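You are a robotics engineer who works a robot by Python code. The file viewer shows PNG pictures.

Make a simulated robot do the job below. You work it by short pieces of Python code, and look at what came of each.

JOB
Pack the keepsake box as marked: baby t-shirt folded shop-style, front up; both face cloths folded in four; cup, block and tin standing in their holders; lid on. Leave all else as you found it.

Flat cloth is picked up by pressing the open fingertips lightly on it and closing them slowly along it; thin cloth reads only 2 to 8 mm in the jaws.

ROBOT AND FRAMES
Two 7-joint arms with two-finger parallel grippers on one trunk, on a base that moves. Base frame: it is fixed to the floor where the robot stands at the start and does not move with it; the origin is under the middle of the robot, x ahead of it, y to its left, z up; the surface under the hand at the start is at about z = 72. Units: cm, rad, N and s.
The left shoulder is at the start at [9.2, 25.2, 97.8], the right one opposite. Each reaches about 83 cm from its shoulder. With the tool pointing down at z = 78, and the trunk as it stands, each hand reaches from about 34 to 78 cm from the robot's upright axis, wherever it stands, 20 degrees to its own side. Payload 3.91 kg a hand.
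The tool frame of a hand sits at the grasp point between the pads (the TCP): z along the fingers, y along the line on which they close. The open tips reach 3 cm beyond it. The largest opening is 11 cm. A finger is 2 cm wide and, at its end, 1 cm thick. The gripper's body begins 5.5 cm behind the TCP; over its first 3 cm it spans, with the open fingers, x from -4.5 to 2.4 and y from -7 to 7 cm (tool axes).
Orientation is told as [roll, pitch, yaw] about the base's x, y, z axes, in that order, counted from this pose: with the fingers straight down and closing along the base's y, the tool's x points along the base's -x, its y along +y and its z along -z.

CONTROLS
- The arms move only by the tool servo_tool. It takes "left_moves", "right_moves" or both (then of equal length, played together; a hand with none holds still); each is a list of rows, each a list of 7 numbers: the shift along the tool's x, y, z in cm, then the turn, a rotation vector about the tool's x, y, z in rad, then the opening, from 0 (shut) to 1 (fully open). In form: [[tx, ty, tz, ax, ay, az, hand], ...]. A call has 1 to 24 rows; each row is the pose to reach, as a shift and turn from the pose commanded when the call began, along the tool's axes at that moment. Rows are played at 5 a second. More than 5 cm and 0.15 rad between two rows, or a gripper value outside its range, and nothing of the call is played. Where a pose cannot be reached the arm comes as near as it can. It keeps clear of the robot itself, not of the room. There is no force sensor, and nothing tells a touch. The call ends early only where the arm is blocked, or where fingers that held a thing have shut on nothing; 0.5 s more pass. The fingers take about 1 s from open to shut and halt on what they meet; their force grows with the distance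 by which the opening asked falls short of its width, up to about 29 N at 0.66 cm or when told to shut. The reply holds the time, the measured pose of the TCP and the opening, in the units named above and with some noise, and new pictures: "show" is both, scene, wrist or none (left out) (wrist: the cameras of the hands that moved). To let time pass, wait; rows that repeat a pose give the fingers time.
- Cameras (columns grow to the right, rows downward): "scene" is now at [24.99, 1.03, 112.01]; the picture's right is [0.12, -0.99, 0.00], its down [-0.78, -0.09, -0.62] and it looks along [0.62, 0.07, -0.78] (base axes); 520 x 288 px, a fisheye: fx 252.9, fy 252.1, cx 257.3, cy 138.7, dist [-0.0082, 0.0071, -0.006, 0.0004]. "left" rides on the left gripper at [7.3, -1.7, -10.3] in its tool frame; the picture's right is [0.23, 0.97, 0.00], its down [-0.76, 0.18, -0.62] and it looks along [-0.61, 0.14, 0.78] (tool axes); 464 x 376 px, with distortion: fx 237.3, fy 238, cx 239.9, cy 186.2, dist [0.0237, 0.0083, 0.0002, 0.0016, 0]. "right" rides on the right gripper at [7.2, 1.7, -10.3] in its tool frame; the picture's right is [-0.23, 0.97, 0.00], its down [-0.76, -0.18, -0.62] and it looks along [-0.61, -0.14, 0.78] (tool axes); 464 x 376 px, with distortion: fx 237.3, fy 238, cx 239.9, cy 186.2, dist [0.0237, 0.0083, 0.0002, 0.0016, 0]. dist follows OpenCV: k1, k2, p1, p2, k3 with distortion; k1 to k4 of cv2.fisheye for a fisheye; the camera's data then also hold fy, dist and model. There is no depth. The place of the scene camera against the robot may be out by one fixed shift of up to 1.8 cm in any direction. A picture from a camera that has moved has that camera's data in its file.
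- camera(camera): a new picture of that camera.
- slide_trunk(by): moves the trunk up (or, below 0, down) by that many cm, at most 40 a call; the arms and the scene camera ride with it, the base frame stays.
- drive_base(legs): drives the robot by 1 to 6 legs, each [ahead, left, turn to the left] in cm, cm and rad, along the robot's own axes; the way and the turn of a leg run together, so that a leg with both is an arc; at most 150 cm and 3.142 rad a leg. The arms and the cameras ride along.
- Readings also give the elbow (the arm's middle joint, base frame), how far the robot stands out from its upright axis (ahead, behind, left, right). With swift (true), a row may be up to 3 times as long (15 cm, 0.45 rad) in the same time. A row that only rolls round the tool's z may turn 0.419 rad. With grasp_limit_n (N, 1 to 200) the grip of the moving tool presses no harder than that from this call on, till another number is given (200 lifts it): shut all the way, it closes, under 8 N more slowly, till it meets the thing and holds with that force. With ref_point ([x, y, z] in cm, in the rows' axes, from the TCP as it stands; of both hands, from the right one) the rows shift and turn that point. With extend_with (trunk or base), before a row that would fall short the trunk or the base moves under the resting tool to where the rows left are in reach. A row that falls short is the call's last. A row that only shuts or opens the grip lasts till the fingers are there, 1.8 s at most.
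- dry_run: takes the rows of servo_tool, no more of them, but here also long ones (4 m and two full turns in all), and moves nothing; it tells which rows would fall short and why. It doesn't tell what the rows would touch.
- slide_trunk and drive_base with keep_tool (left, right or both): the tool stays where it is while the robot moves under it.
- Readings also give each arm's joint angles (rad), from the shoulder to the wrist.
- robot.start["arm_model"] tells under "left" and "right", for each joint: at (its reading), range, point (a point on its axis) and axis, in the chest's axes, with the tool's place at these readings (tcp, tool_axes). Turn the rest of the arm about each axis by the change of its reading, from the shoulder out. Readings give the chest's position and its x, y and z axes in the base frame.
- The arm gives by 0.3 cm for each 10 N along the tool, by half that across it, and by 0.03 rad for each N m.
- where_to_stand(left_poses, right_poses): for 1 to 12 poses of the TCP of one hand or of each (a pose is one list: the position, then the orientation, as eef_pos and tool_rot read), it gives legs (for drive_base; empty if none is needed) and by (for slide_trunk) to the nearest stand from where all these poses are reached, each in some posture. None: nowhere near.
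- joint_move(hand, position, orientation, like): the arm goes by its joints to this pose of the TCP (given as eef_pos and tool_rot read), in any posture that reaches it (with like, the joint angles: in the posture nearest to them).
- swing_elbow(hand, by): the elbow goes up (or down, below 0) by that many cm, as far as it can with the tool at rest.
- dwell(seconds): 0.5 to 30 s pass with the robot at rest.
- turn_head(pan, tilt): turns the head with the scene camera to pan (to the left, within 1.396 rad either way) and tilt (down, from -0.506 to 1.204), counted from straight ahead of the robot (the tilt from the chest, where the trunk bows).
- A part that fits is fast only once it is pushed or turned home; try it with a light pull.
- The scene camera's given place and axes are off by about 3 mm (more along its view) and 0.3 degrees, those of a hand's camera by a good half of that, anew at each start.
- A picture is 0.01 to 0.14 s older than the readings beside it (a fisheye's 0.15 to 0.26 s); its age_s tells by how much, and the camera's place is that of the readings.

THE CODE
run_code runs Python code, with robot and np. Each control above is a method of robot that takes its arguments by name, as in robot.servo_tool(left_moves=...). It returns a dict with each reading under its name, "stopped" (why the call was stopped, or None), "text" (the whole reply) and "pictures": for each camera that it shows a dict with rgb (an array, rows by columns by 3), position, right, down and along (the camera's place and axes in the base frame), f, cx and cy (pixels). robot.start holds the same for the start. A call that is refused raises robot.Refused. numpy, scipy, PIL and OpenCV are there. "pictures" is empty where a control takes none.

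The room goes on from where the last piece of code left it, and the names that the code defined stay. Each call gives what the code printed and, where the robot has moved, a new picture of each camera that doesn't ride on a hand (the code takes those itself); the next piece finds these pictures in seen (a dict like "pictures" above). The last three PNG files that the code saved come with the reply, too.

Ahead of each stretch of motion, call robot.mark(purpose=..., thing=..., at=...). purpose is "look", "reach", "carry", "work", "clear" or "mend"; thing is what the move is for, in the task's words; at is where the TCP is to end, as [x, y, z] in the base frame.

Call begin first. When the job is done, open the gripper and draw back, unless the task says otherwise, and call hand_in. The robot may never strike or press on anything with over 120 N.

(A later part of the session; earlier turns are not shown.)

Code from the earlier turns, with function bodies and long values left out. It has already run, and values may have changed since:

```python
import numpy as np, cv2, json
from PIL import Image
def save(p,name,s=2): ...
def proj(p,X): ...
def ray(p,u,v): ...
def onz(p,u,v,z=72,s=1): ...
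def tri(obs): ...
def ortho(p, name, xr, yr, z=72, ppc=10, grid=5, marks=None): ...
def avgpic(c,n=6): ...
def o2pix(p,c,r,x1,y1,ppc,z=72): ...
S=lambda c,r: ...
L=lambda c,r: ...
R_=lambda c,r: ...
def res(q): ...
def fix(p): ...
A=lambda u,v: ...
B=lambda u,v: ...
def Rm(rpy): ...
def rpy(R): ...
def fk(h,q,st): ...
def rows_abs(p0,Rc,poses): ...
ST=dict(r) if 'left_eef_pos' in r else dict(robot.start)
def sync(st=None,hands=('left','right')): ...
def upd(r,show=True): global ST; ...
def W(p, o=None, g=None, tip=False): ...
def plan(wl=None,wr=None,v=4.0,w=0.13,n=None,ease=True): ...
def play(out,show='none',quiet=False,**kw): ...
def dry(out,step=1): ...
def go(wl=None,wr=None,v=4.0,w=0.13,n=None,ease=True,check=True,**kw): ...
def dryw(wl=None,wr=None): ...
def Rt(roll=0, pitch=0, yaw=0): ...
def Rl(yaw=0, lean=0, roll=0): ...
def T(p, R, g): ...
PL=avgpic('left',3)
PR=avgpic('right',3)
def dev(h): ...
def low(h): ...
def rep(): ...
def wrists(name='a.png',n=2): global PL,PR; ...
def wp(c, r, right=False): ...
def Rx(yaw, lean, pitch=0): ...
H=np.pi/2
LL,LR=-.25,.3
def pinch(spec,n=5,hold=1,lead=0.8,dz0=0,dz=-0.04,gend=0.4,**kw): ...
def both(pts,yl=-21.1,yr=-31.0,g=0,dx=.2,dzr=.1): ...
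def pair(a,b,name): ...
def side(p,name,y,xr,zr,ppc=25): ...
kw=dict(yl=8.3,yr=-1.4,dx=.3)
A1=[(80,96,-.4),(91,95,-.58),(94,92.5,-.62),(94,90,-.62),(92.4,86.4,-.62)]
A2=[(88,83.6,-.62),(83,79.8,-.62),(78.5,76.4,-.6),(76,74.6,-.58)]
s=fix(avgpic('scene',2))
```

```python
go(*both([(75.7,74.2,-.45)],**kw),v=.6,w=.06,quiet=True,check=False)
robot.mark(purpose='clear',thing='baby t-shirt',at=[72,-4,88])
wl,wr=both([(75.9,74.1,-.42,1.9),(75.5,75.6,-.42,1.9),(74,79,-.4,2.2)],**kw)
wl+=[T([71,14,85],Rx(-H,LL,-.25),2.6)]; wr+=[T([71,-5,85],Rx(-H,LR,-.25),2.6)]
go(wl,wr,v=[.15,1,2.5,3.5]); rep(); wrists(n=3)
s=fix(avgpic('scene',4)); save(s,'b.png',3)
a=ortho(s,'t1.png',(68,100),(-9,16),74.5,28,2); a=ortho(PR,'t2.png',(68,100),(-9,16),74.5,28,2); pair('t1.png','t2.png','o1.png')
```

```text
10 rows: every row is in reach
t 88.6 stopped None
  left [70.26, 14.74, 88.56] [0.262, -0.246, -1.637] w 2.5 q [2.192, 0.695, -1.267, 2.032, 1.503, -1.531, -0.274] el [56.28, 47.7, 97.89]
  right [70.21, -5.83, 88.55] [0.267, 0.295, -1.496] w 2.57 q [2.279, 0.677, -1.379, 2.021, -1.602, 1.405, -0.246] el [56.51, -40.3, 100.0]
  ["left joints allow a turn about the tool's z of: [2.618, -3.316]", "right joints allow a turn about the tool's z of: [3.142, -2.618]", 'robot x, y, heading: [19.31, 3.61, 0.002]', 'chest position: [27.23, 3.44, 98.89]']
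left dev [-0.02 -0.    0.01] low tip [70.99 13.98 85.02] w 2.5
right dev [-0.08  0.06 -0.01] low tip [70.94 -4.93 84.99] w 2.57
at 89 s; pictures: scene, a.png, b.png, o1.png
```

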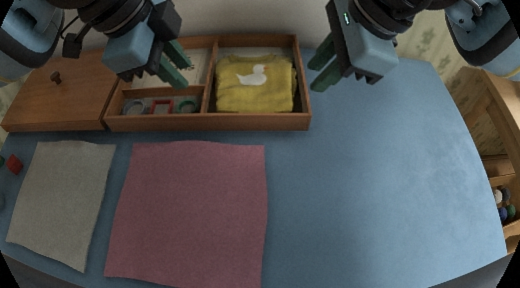

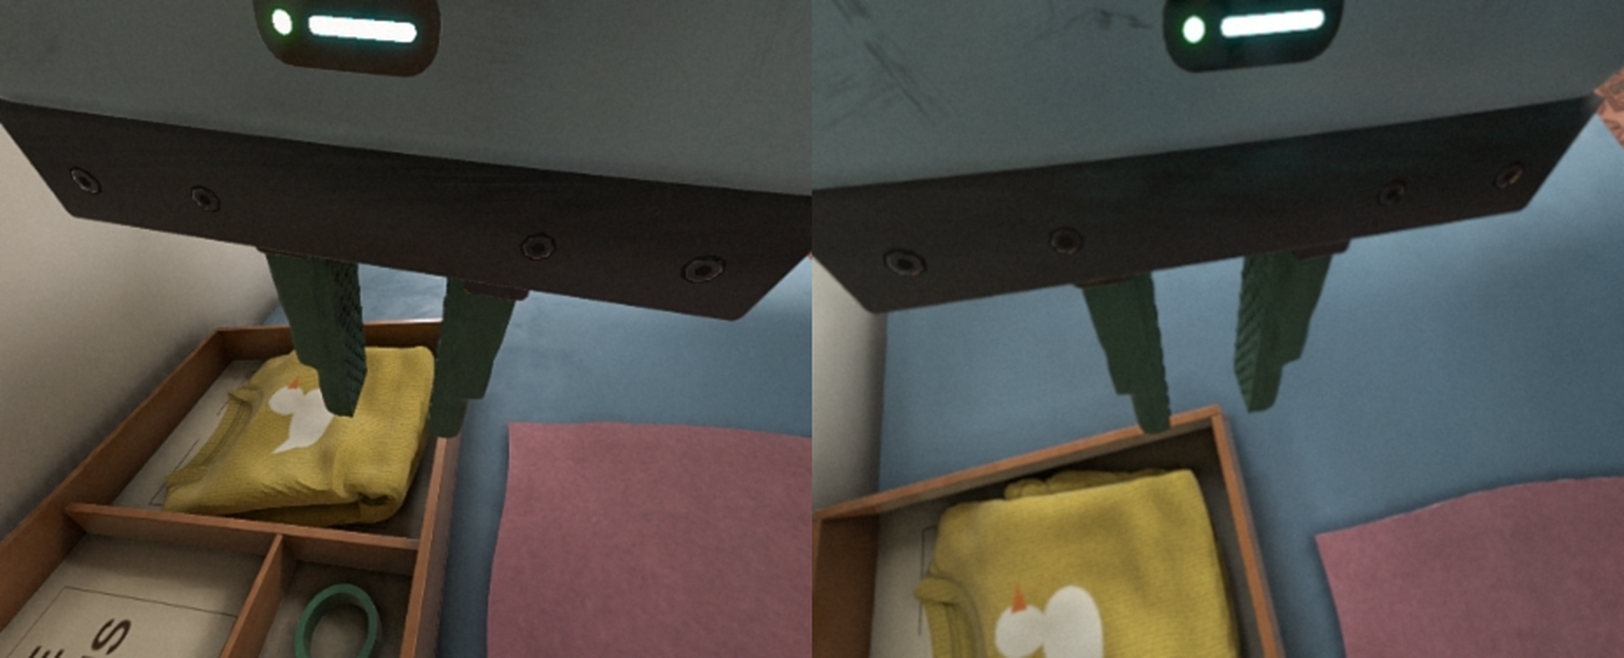

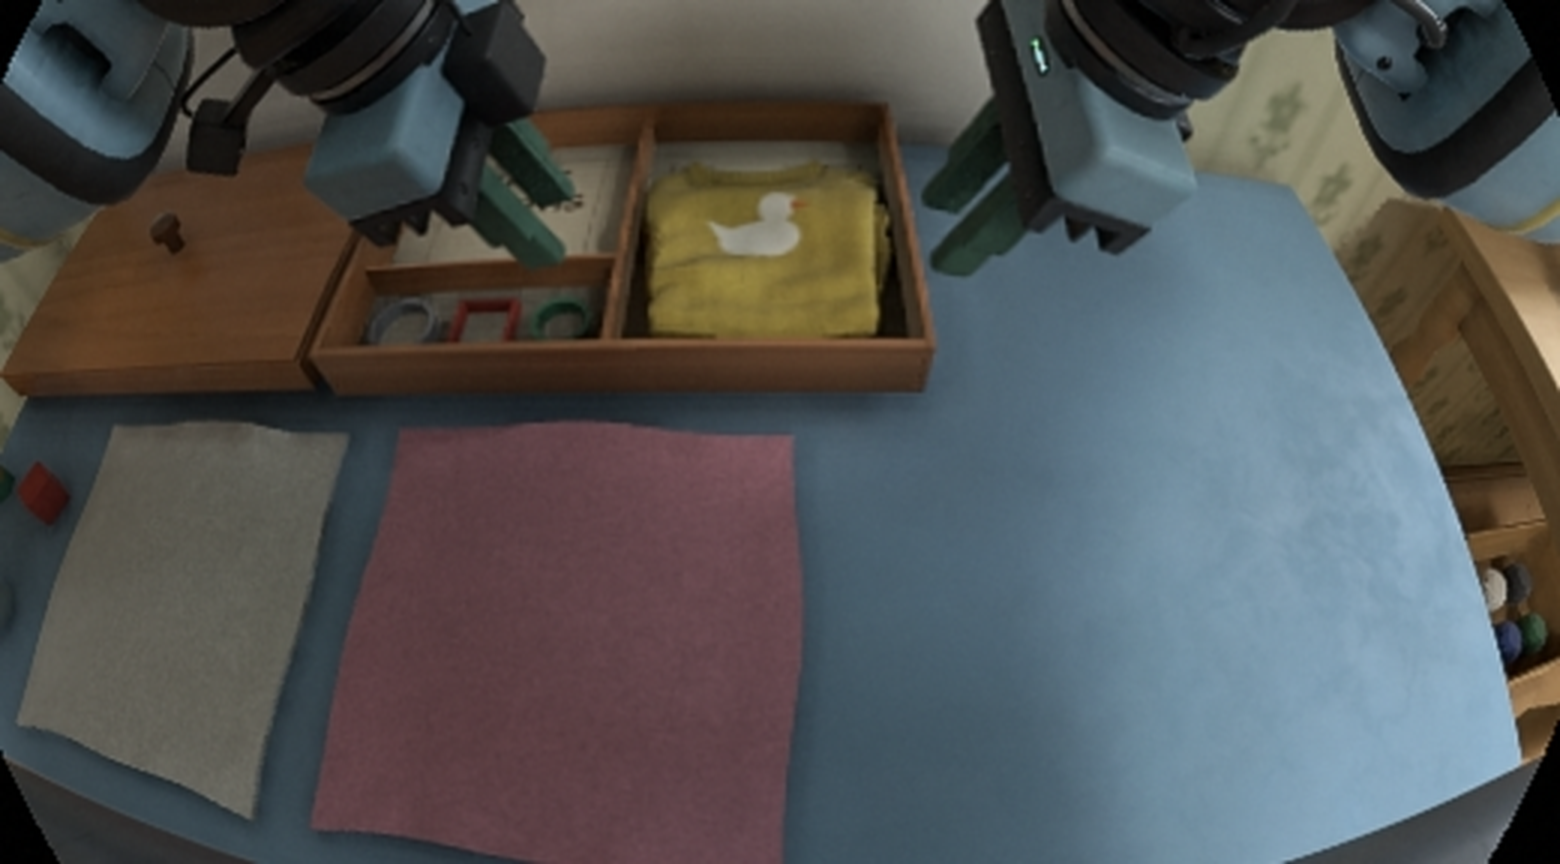

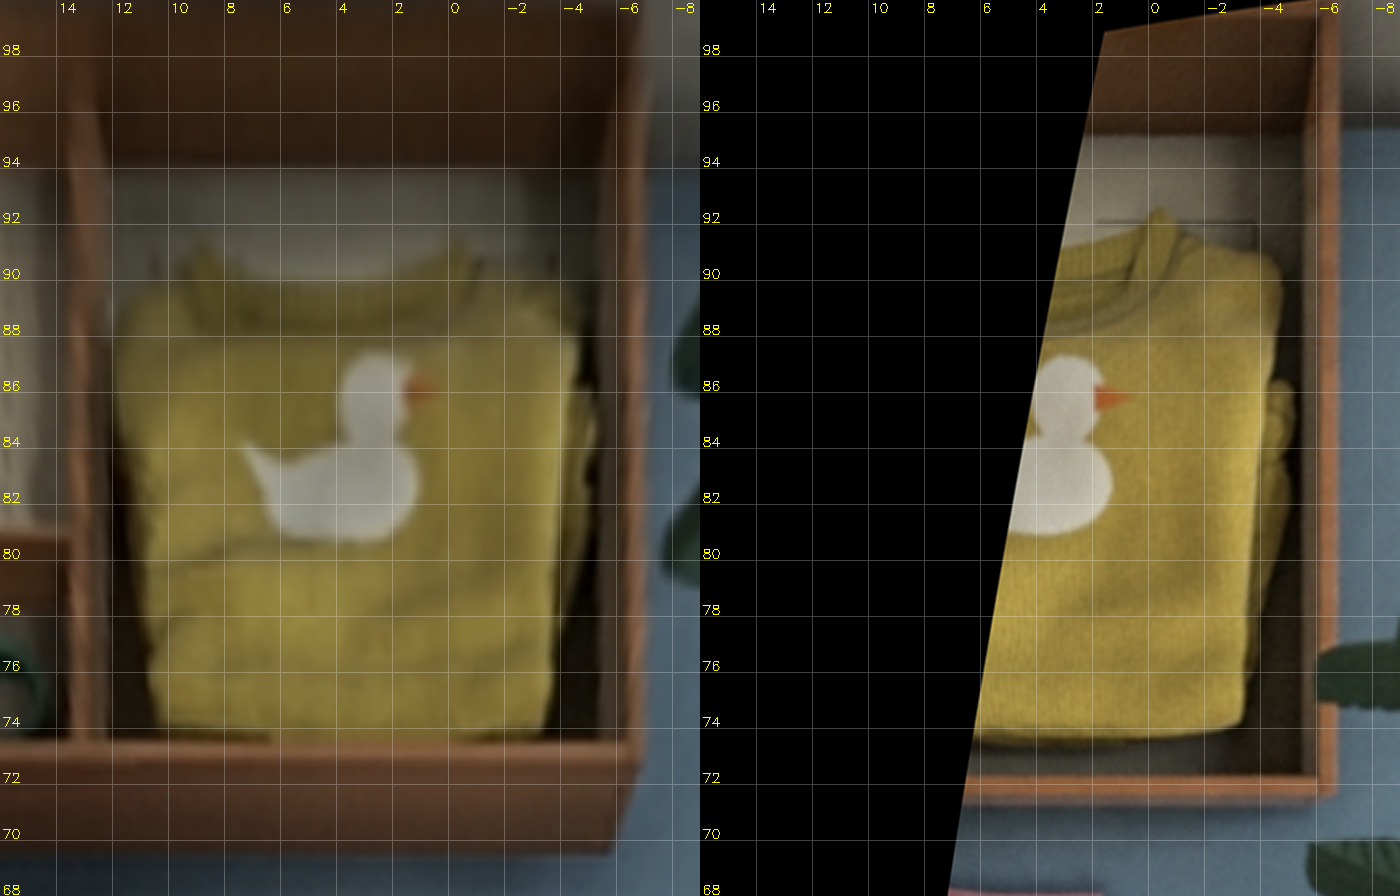

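```python
print('beak',tri([(s,809,204,3),(PR,*wp(1019,584,True),1),(PL,*wp(296,378),1)]))
print('tail',tri([(s,708,220,3),(PL,*wp(272,453),1)]))
print('near right corner',tri([(PR,*wp(1190,471,True),1),(PL,*wp(430,349),1)]))
print('collar tip r',tri([(PR,*wp(914,590,True),1),(PL,*wp(228,393),1)]))
def toolpix(h,P,q):
    p=np.array(ST[h+'_eef_pos']); R=Rm(ST[h+'_tool_rot']); u,v=proj(P,p+R@np.array(q,float))
    return round((463-u+.5)*1.75-.5+(812 if h=='right' else 0),1),round((375-v+.5)*1.75-.5,1)
for h,P in (('left',PL),('right',PR)):
    w=ST[h+'_gripper_width']/2
    print(h,w,[toolpix(h,P,q) for q in [(1,w,3),(-1,w,3),(1,-w,3),(-1,-w,3),(1,0,3)]])
im=Image.open('a.png'); Image.fromarray(np.hstack([np.array(im.crop((280,330,500,470)).resize((770,490),Image.LANCZOS)),np.array(im.crop((1090,330,1310,470)).resize((770,490),Image.LANCZOS))])).save('c.png')
ortho(s,'o1.png',(40,73),(-2,62),72.15,24,2);
```

```text
beak (array([85.07,  0.45, 75.03]), [0.24, 0.26, 0.47])
tail (array([84.02,  7.5 , 74.22]), [0.43, 0.43])
near right corner (array([73.89, -3.2 , 74.8 ]), [0.28, 0.28])
collar tip r (array([93.9 , -0.47, 72.21]), [0.52, 0.52])
left 1.25 [(np.float64(349.8), np.float64(418.0)), (np.float64(364.9), np.float64(370.9)), (np.float64(420.1), np.float64(433.1)), (np.float64(430.0), np.float64(383.8)), (np.float64(384.5), np.float64(425.4))]
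right 1.285 [(np.float64(1172.4), np.float64(433.6)), (np.float64(1162.7), np.float64(384.7)), (np.float64(1243.9), np.float64(418.0)), (np.float64(1228.9), np.float64(371.5)), (np.float64(1208.6), np.float64(425.7))]
at 89 s; pictures: c.png, o1.png
```

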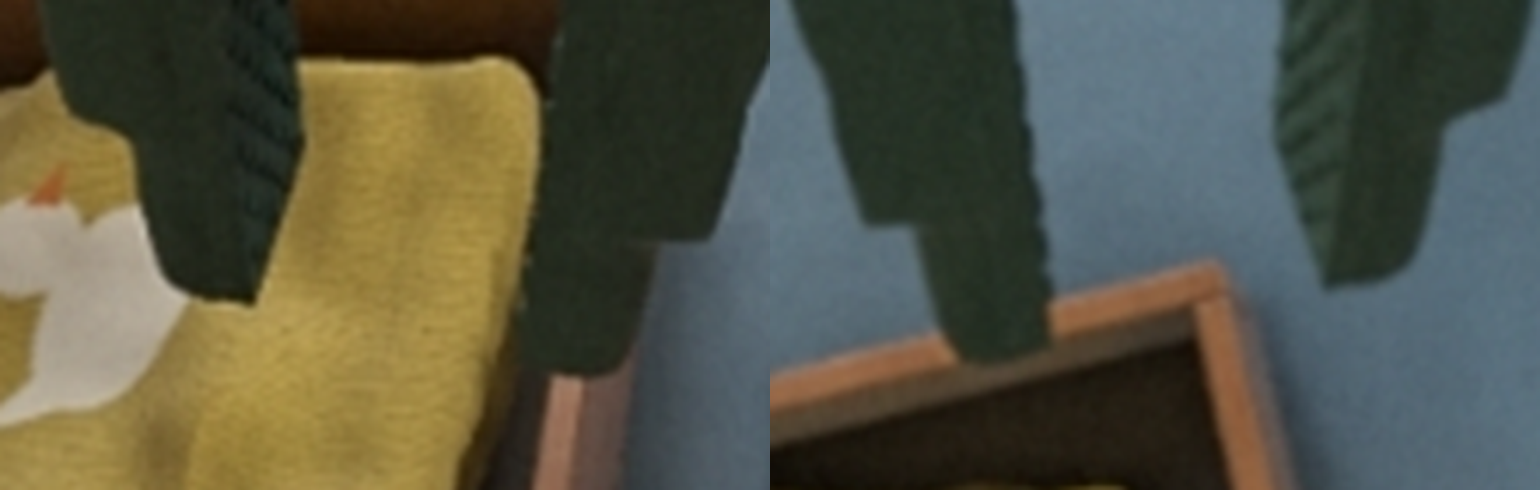

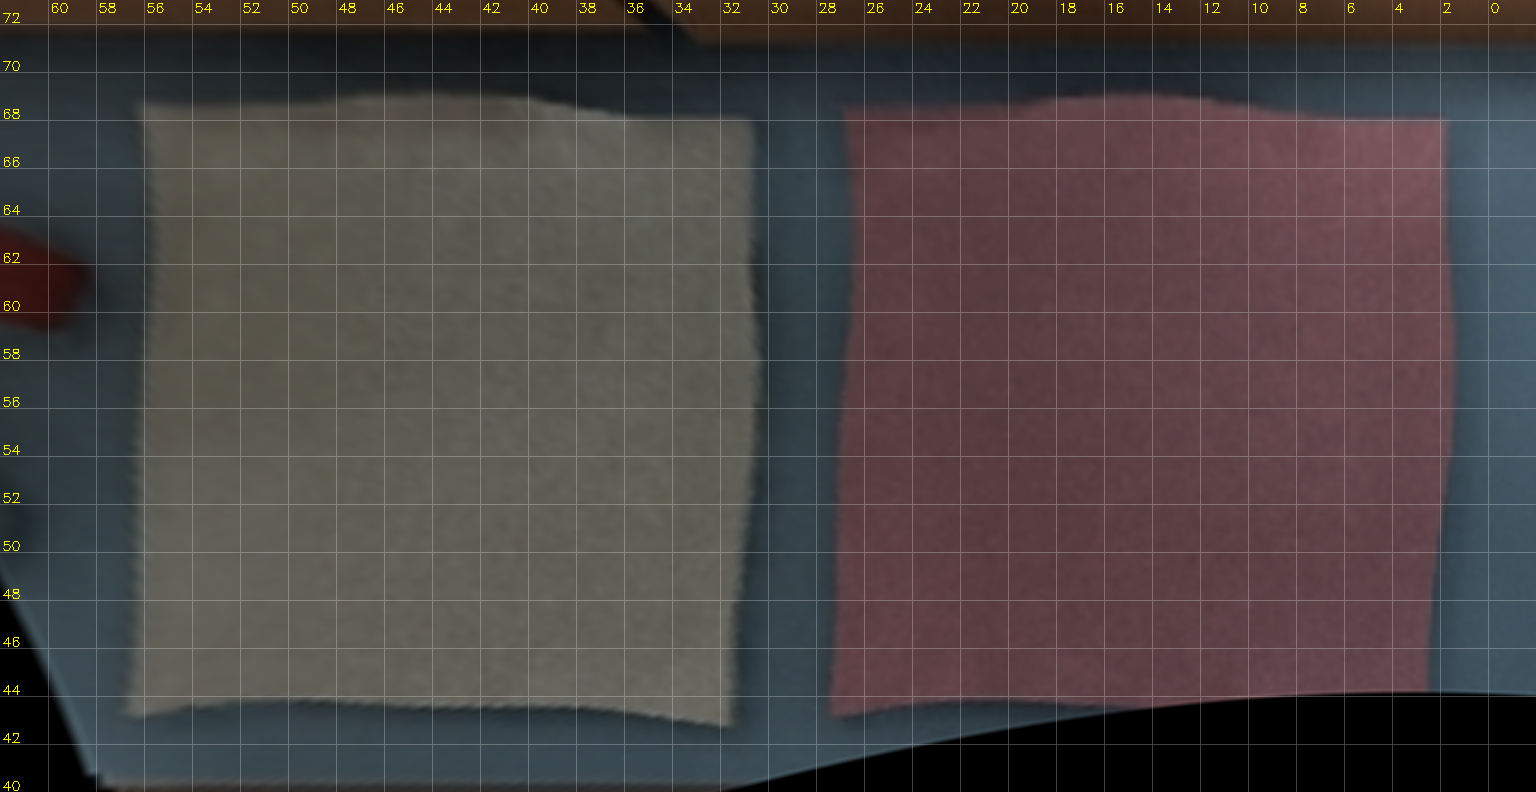

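```python
_avg=avgpic
def avgpic(c,n=4):
    p=_avg(c,n)
    if c=='left': p['position']=p['position']+0.2*Rm(ST['left_tool_rot'])[:,1]
    if c=='right': p['position']=p['position']-0.15*p['down']
    return fix(p)
robot.mark(purpose='reach',thing='pink face cloth',at=[45,15,80])
r=upd(robot.drive_base(legs=[[-14.3,12.4,0]])); sync()
RN=Rt(0,0.0); RF=Rt(0,-0.1)
wl=[T([50,23,82],Rl(-H/2,-.1),2.6),T([45,14.9,77],RN,2.6)]
wr=[T([64,9,82],Rl(-H/2,.1),2.6),T([67.8,14.4,77],RF,2.6)]
fl=[T([45,14.9,72],RN,2.6),T([46,22,80],Rt(.1),0),T([46,27,86],Rt(.3),0),T([46,26,83],Rt(.4),0),T([46,13,73],Rt(.65),0),T([46,10,73],Rt(.4),0)]
fr=[T([67.8,14.4,72],RF,2.6),T([68.5,22,80],Rt(.1,-.1),0),T([68.5,27,86],Rt(.3,-.1),0),T([68.5,26,83],Rt(.4,-.1),0),T([68.5,13,73],Rt(.65,-.1),0),T([68.5,10,73],Rt(.4,-.1),0)]
dryw(wl+fl,wr+fr)
s=avgpic('scene',4); save(s,'b.png',3); ortho(s,'o1.png',(40,73),(-2,62),72.15,24,2);
```

```text
t 90.4 stopped None
  left [56.23, 26.72, 88.49] [0.262, -0.244, -1.642] w 2.5 q [2.192, 0.695, -1.267, 2.032, 1.501, -1.531, -0.274] el [42.39, 59.8, 97.9]
  right [56.12, 6.13, 88.52] [0.26, 0.293, -1.505] w 2.57 q [2.279, 0.674, -1.379, 2.014, -1.597, 1.408, -0.251] el [42.1, -28.2, 100.0]
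  ['robot x, y, heading: [5.24, 15.85, -0.009]', 'chest position: [13.11, 15.69, 98.86]']
left hand would fall short: row 7 (row 7: the arm would meet the robot's body; short by 1.1 cm and 0.017 rad; the last pose is in reach with the trunk moved by 5.0 cm; with extend_with the robot looks for a place from which the rows are in reach)
at 90 s; pictures: scene, b.png, o1.png
```

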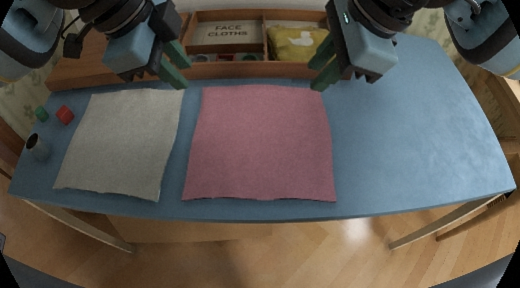

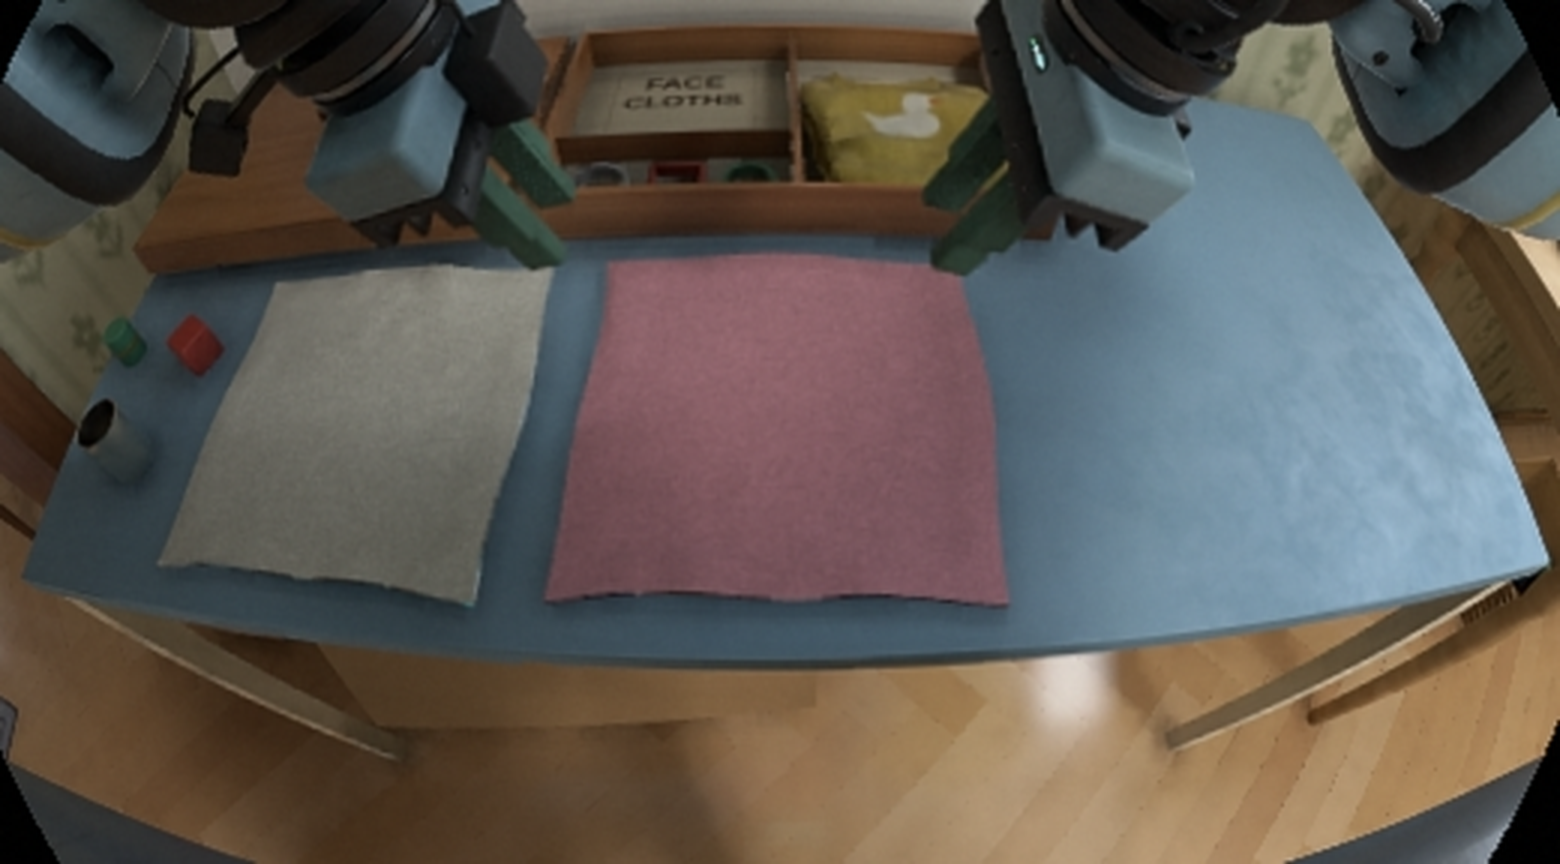

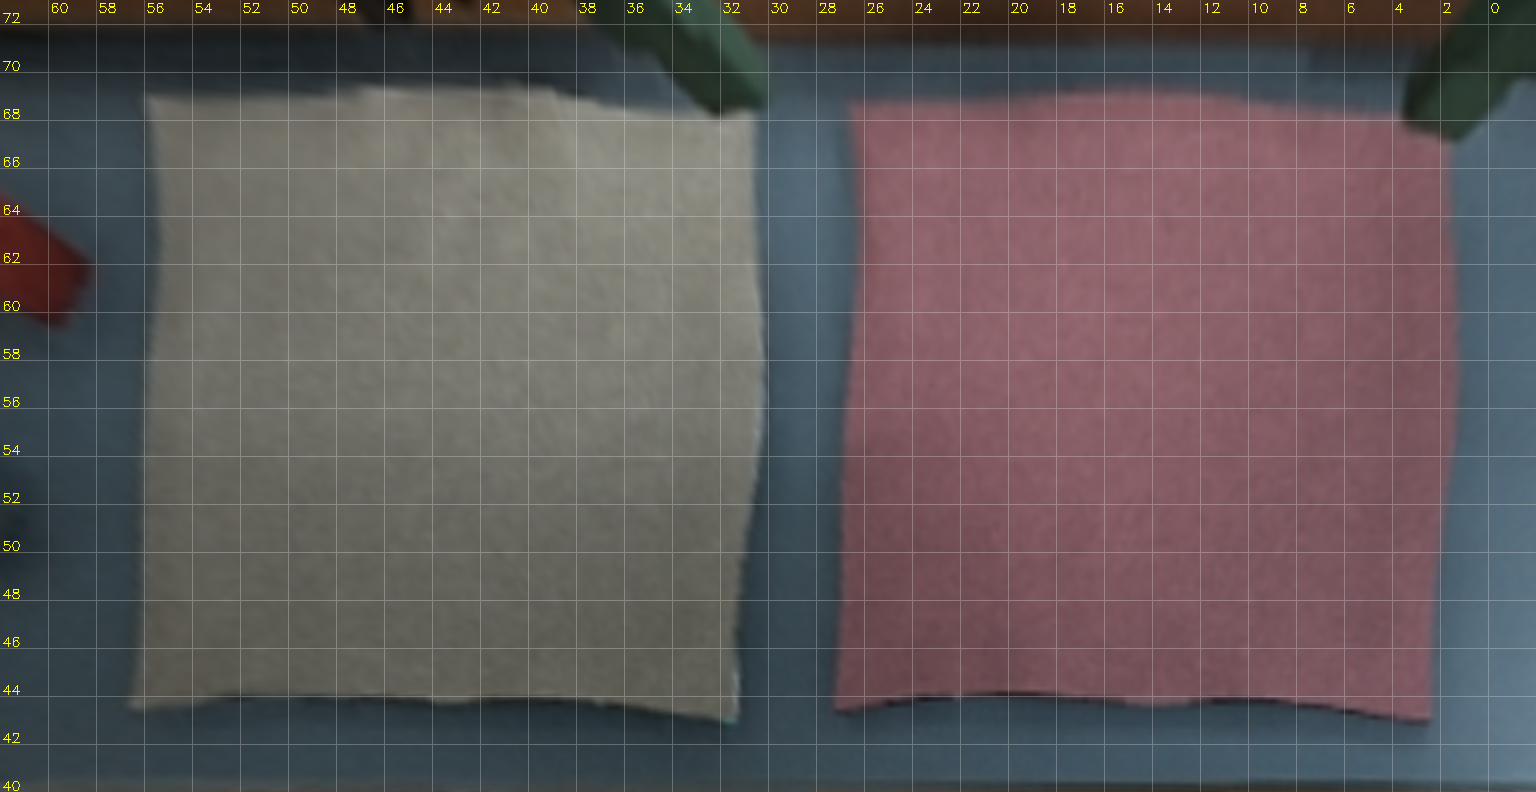

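```python
go(wl,wr,v=4.3,w=.145); rep(); wrists(n=3)
ortho(PL,'o1.png',(40,52),(-1,30),72.0,40,1); ortho(PR,'o2.png',(60,73),(-1,30),72.2,40,1);
```

```text
13 rows: every row is in reach
t 93.5 stopped None
  left [44.84, 14.98, 80.03] [-0.002, -0.004, 0.0] w 2.5 q [2.145, 0.236, -1.461, 2.0, 1.543, -1.682, 1.768] el [47.8, 45.5, 95.6]
  right [67.43, 14.48, 80.08] [-0.002, -0.098, 0.0] w 2.57 q [2.227, 0.12, -1.543, 1.183, -1.66, 1.555, -2.086] el [47.8, -10.71, 98.1]
  ["left joints allow a turn about the tool's z of: [4.712, -1.222]", "right joints allow a turn about the tool's z of: [5.061, -0.873]", 'robot x, y, heading: [5.2, 15.88, -0.009]', 'chest position: [13.03, 15.75, 98.85]']
left dev [-0.16  0.08  0.03] low tip [44.85 14.97 77.02] w 2.5
right dev [-0.07  0.08 -0.  ] low tip [67.72 14.47 76.99] w 2.57
at 94 s; pictures: scene, a.png, o1.png, o2.png
```

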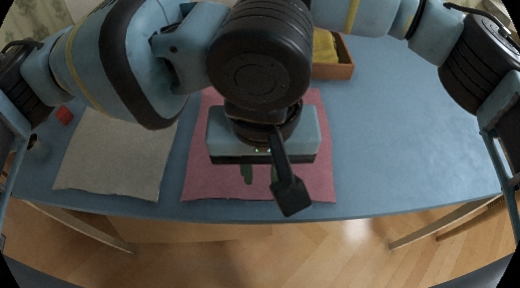

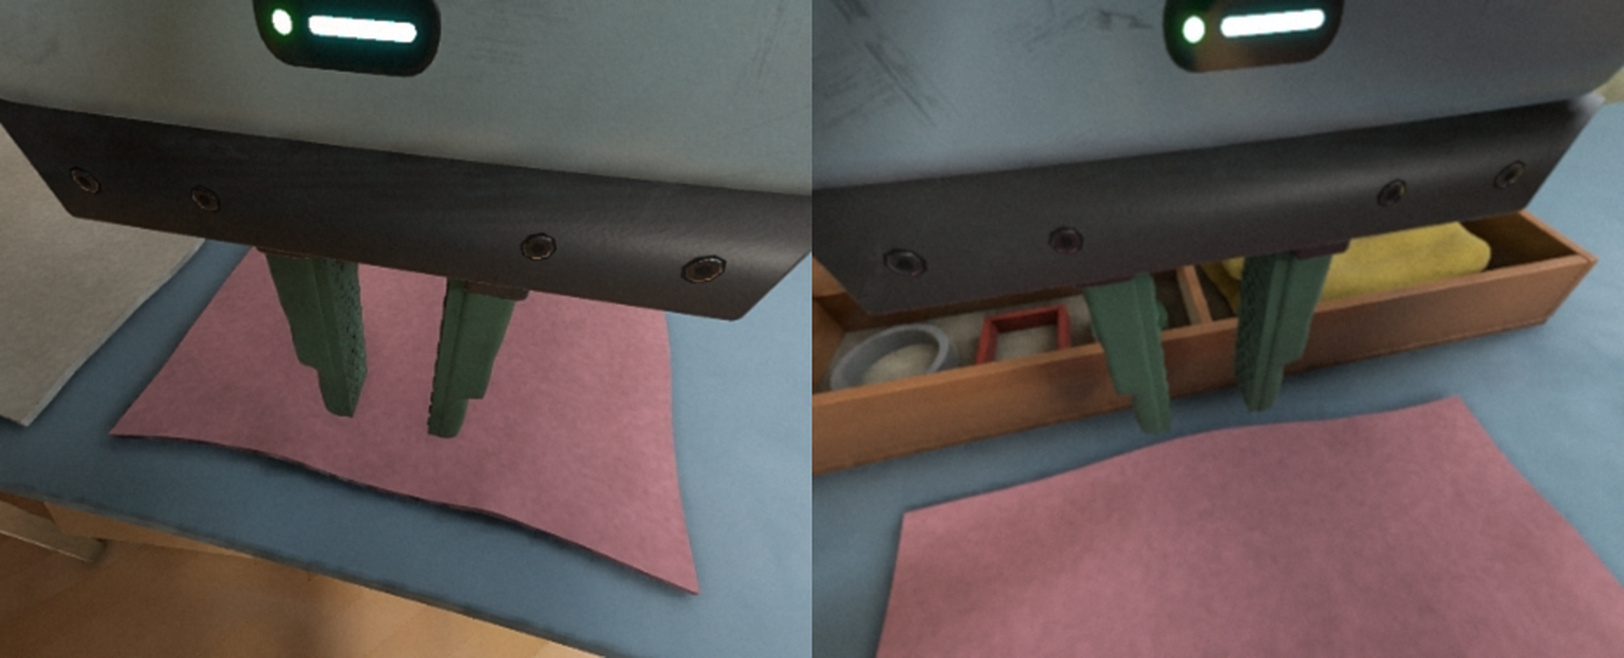

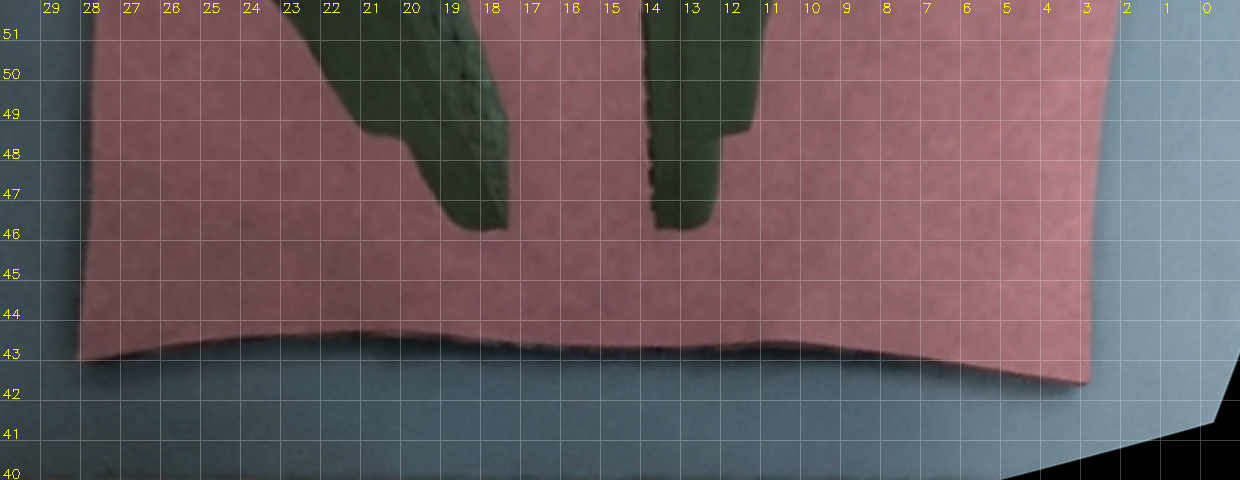

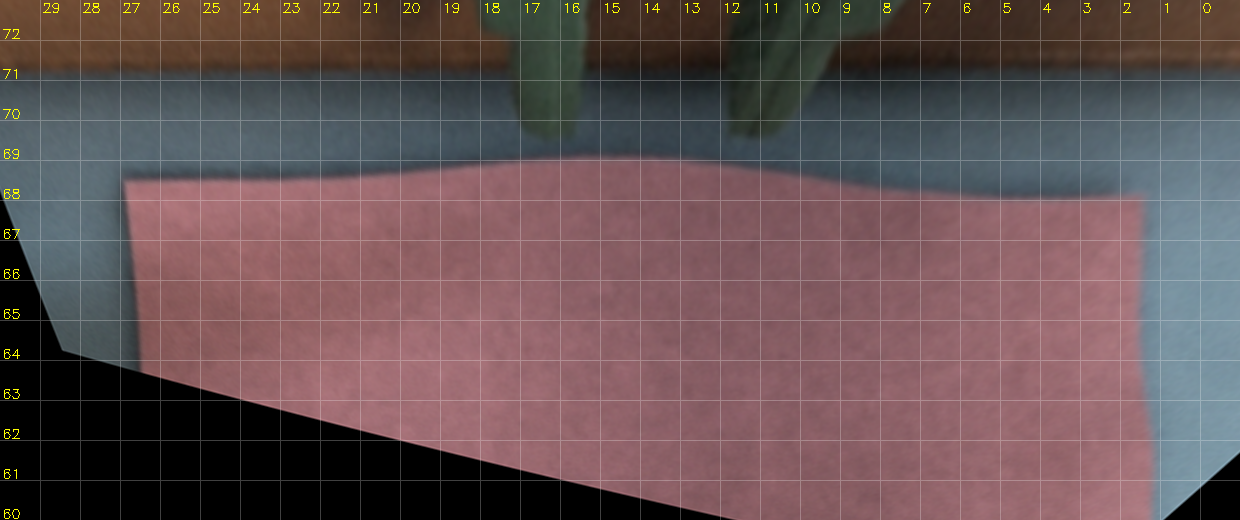

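```python
go([T([44.75,15.25,73.2],RN,2.5),T([44.75,15.25,71.75],RN,2.5)],[T([67.9,14.0,73.3],RF,2.57),T([67.9,14.0,71.95],RF,2.57)],v=[2.5,0.8],quiet=True)
rep()
```

```text
5 rows: every row is in reach
left dev [-0.11  0.05  0.36] low tip [44.65 15.29 72.1 ] w 2.5
right dev [-0.09  0.08  0.3 ] low tip [67.81 14.07 72.24] w 2.57
at 95 s; pictures: scene
```

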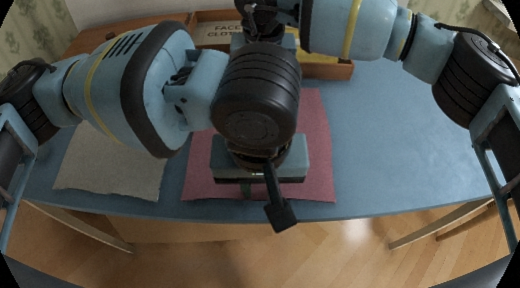

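```python
robot.mark(purpose='work',thing='pink face cloth, pinch the middle line',at=[44.7,15.3,75])
pinch({'left':0,'right':0},n=5,dz=0.1); rep(); wrists()
```

```text
left dev [-0.14  0.06  0.29] low tip [44.61 15.31 72.14] w 0.0
right dev [-0.12  0.12  0.23] low tip [67.78 14.12 72.28] w 0.23
at 97 s; pictures: scene, a.png
```

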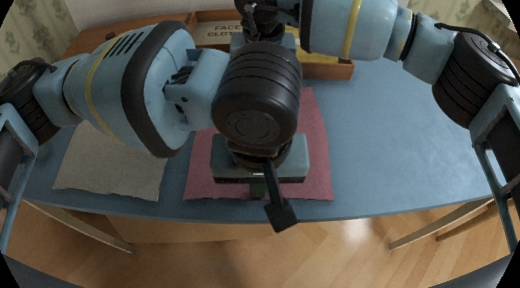

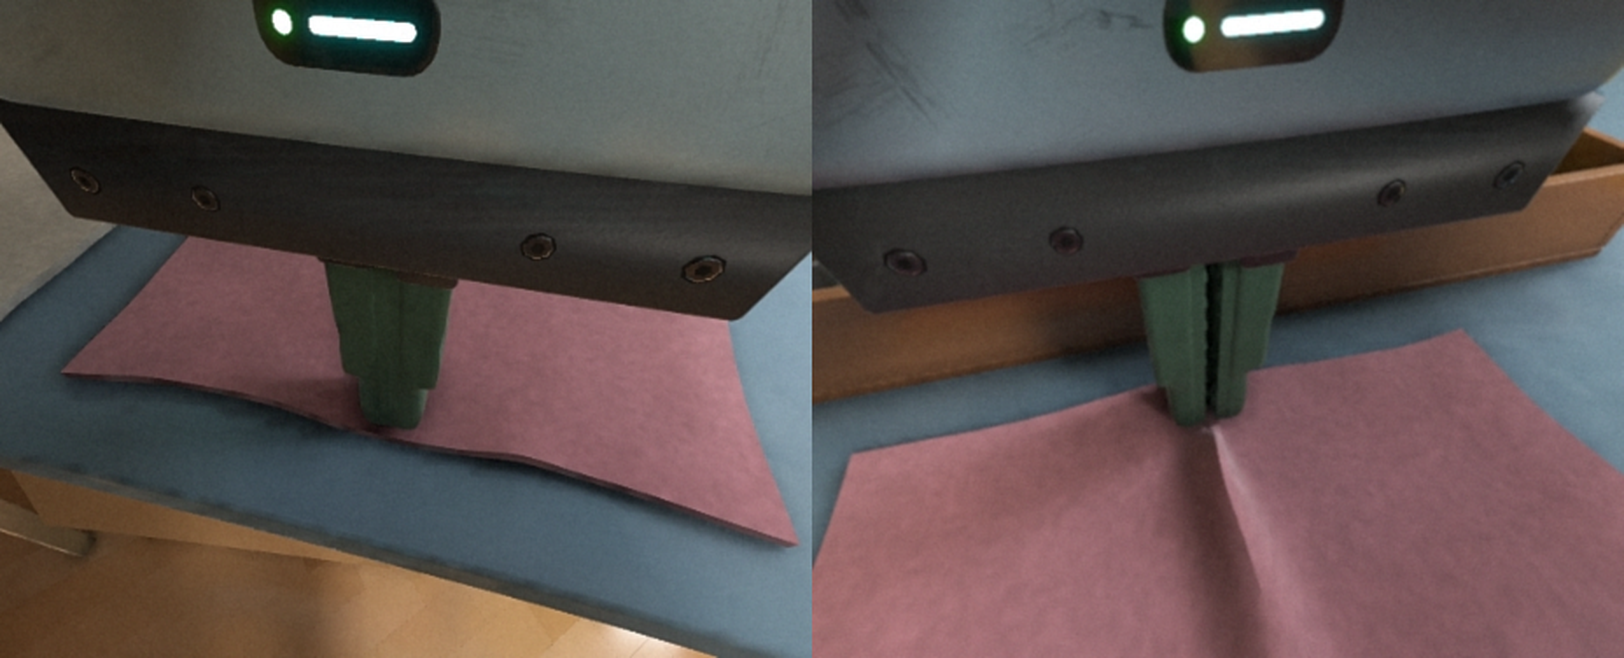

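```python
robot.mark(purpose='mend',thing='pink face cloth, pinch the near edge again',at=[44.6,15.3,75])
RN=Rt(0,-0.15)
go([T([44.8,15.25,72.8],Rt(0,-.03),0),T([45.1,15.25,73.0],RN,4),T([45.1,15.25,72.9],RN,4),T([45.1,15.25,71.95],RN,4)],v=.8,w=.07,quiet=True); rep(); wrists()
ortho(PL,'o1.png',(40,52),(-1,30),72.1,40,1);
```

```text
6 rows: every row is in reach
left dev [-0.12  0.08  0.14] low tip [44.99 15.32 72.08] w 4.02
right dev [-0.11  0.11  0.23] low tip [67.79 14.11 72.28] w 0.23
at 98 s; pictures: scene, a.png, o1.png
```

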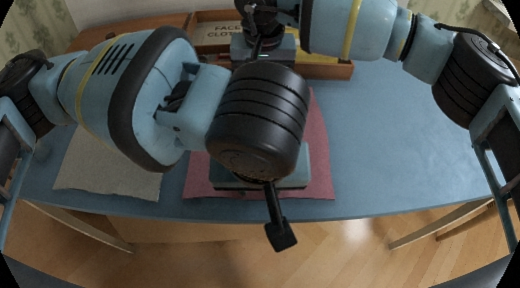

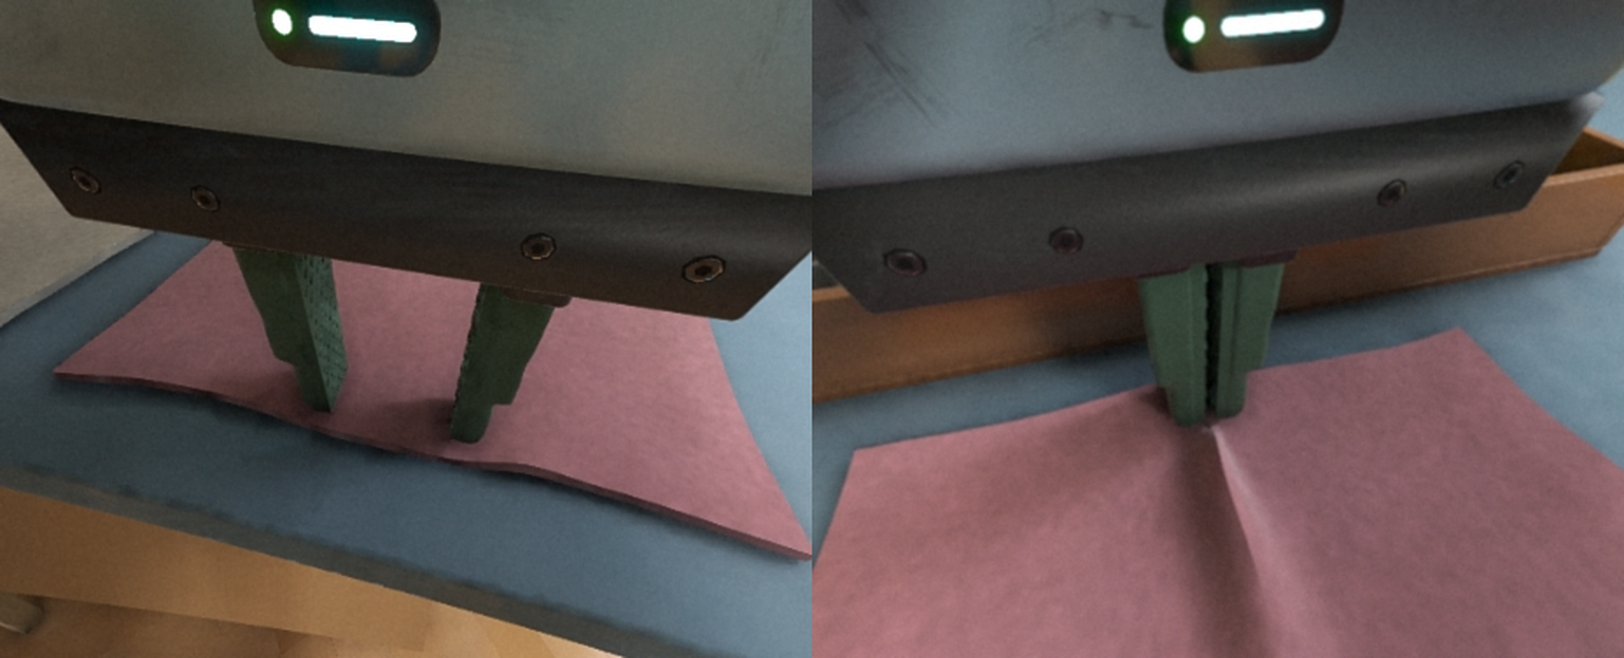

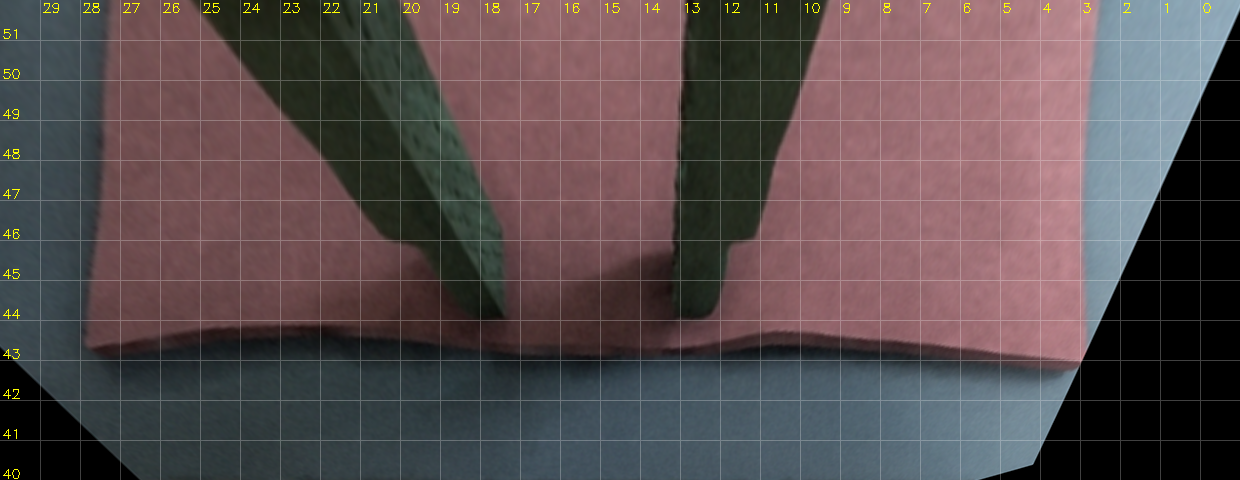

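```python
pinch({'left':0},n=9,dz0=-.08,dz=0); rep(); wrists()
```

```text
left dev [-0.14  0.05  0.21] low tip [44.96 15.29 72.08] w 0.43
right dev [-0.12  0.11  0.23] low tip [67.78 14.11 72.28] w 0.23
at 101 s; pictures: scene, a.png
```

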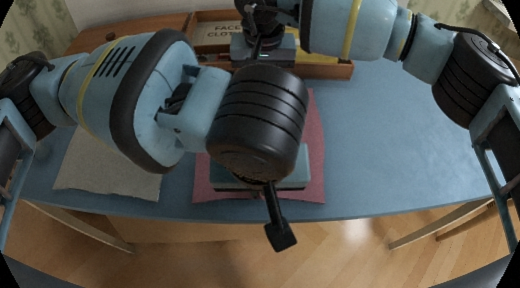

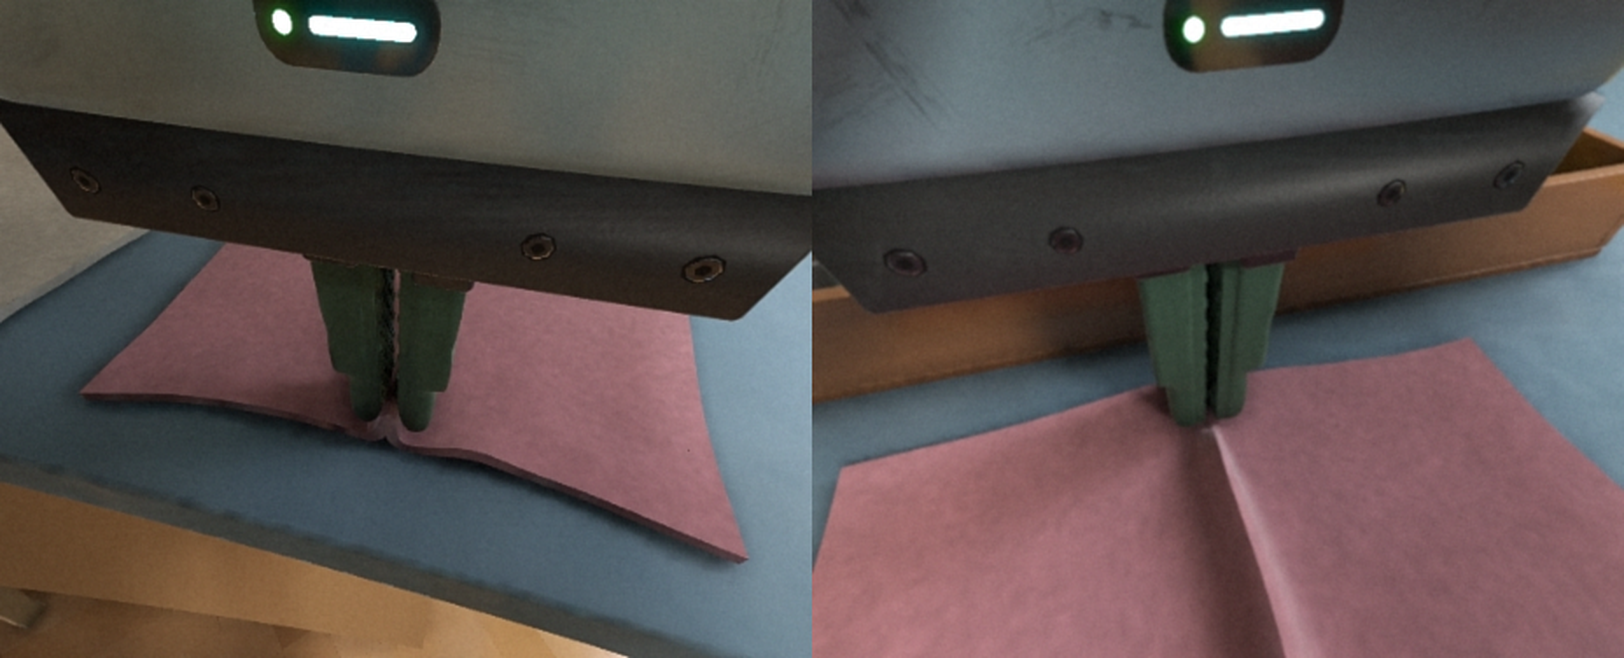

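```python
print([onz(PL,*wp(*q),72.15).round(2) for q in [(82,393),(746,559)]],[onz(PR,*wp(*q,True),72.3).round(2) for q in [(842,467),(1468,339)]])
def inl(pts,xn,xf,dy,pn,pf,g=0,dzr=.1):
    wl=[T([xn,y+dy,z-dzr],Rt(ro,pn),(g if not a else a[0])) for y,z,ro,*a in pts]
    wr=[T([xf,y-dy,z+dzr],Rt(ro,pf),(g if not a else a[0])) for y,z,ro,*a in pts]
    return wl,wr
robot.mark(purpose='work',thing='pink face cloth, fold in half',at=[45,13,76])
w1=inl([(15.3,74.5,0)],45.1,67.9,.6,-.13,-.1); w2=inl([(20,81,.05),(26.5,86.3,.2)],45.3,68.15,.1,-.08,-.1)
go(w1[0]+w2[0],w1[1]+w2[1],v=[1.3,2.3,2.3]); rep(); wrists()
s=avgpic('scene',2); save(s,'b.png',3)
```

```text
[array([42.6 , 26.  , 72.15]), array([42.33,  4.75, 72.15])] [array([68.01, 25.87, 72.3 ]), array([67.93,  3.06, 72.3 ])]
11 rows: every row is in reach
t 104.6 stopped None
  left [44.93, 26.06, 89.37] [0.201, -0.078, -0.018] w 0.43 q [2.52, 0.471, -1.536, 2.157, 1.836, -1.772, 1.682] el [44.4, 53.19, 107.21]
  right [67.82, 25.83, 89.59] [0.199, -0.096, -0.016] w 0.23 q [2.337, -0.173, -1.395, 0.796, -1.564, 1.548, -2.162] el [46.39, -1.12, 102.22]
  ["left joints allow a turn about the tool's z of: [4.712, -1.396]", "right joints allow a turn about the tool's z of: [5.061, -0.698]", 'robot x, y, heading: [5.2, 15.88, -0.009]', 'chest position: [13.01, 15.75, 98.99]']
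left dev [-0.13  0.05  0.02] low tip [45.17 26.65 86.18] w 0.43
right dev [-0.03  0.02  0.03] low tip [68.11 26.42 86.41] w 0.23
at 106 s; pictures: scene, a.png, b.png
```

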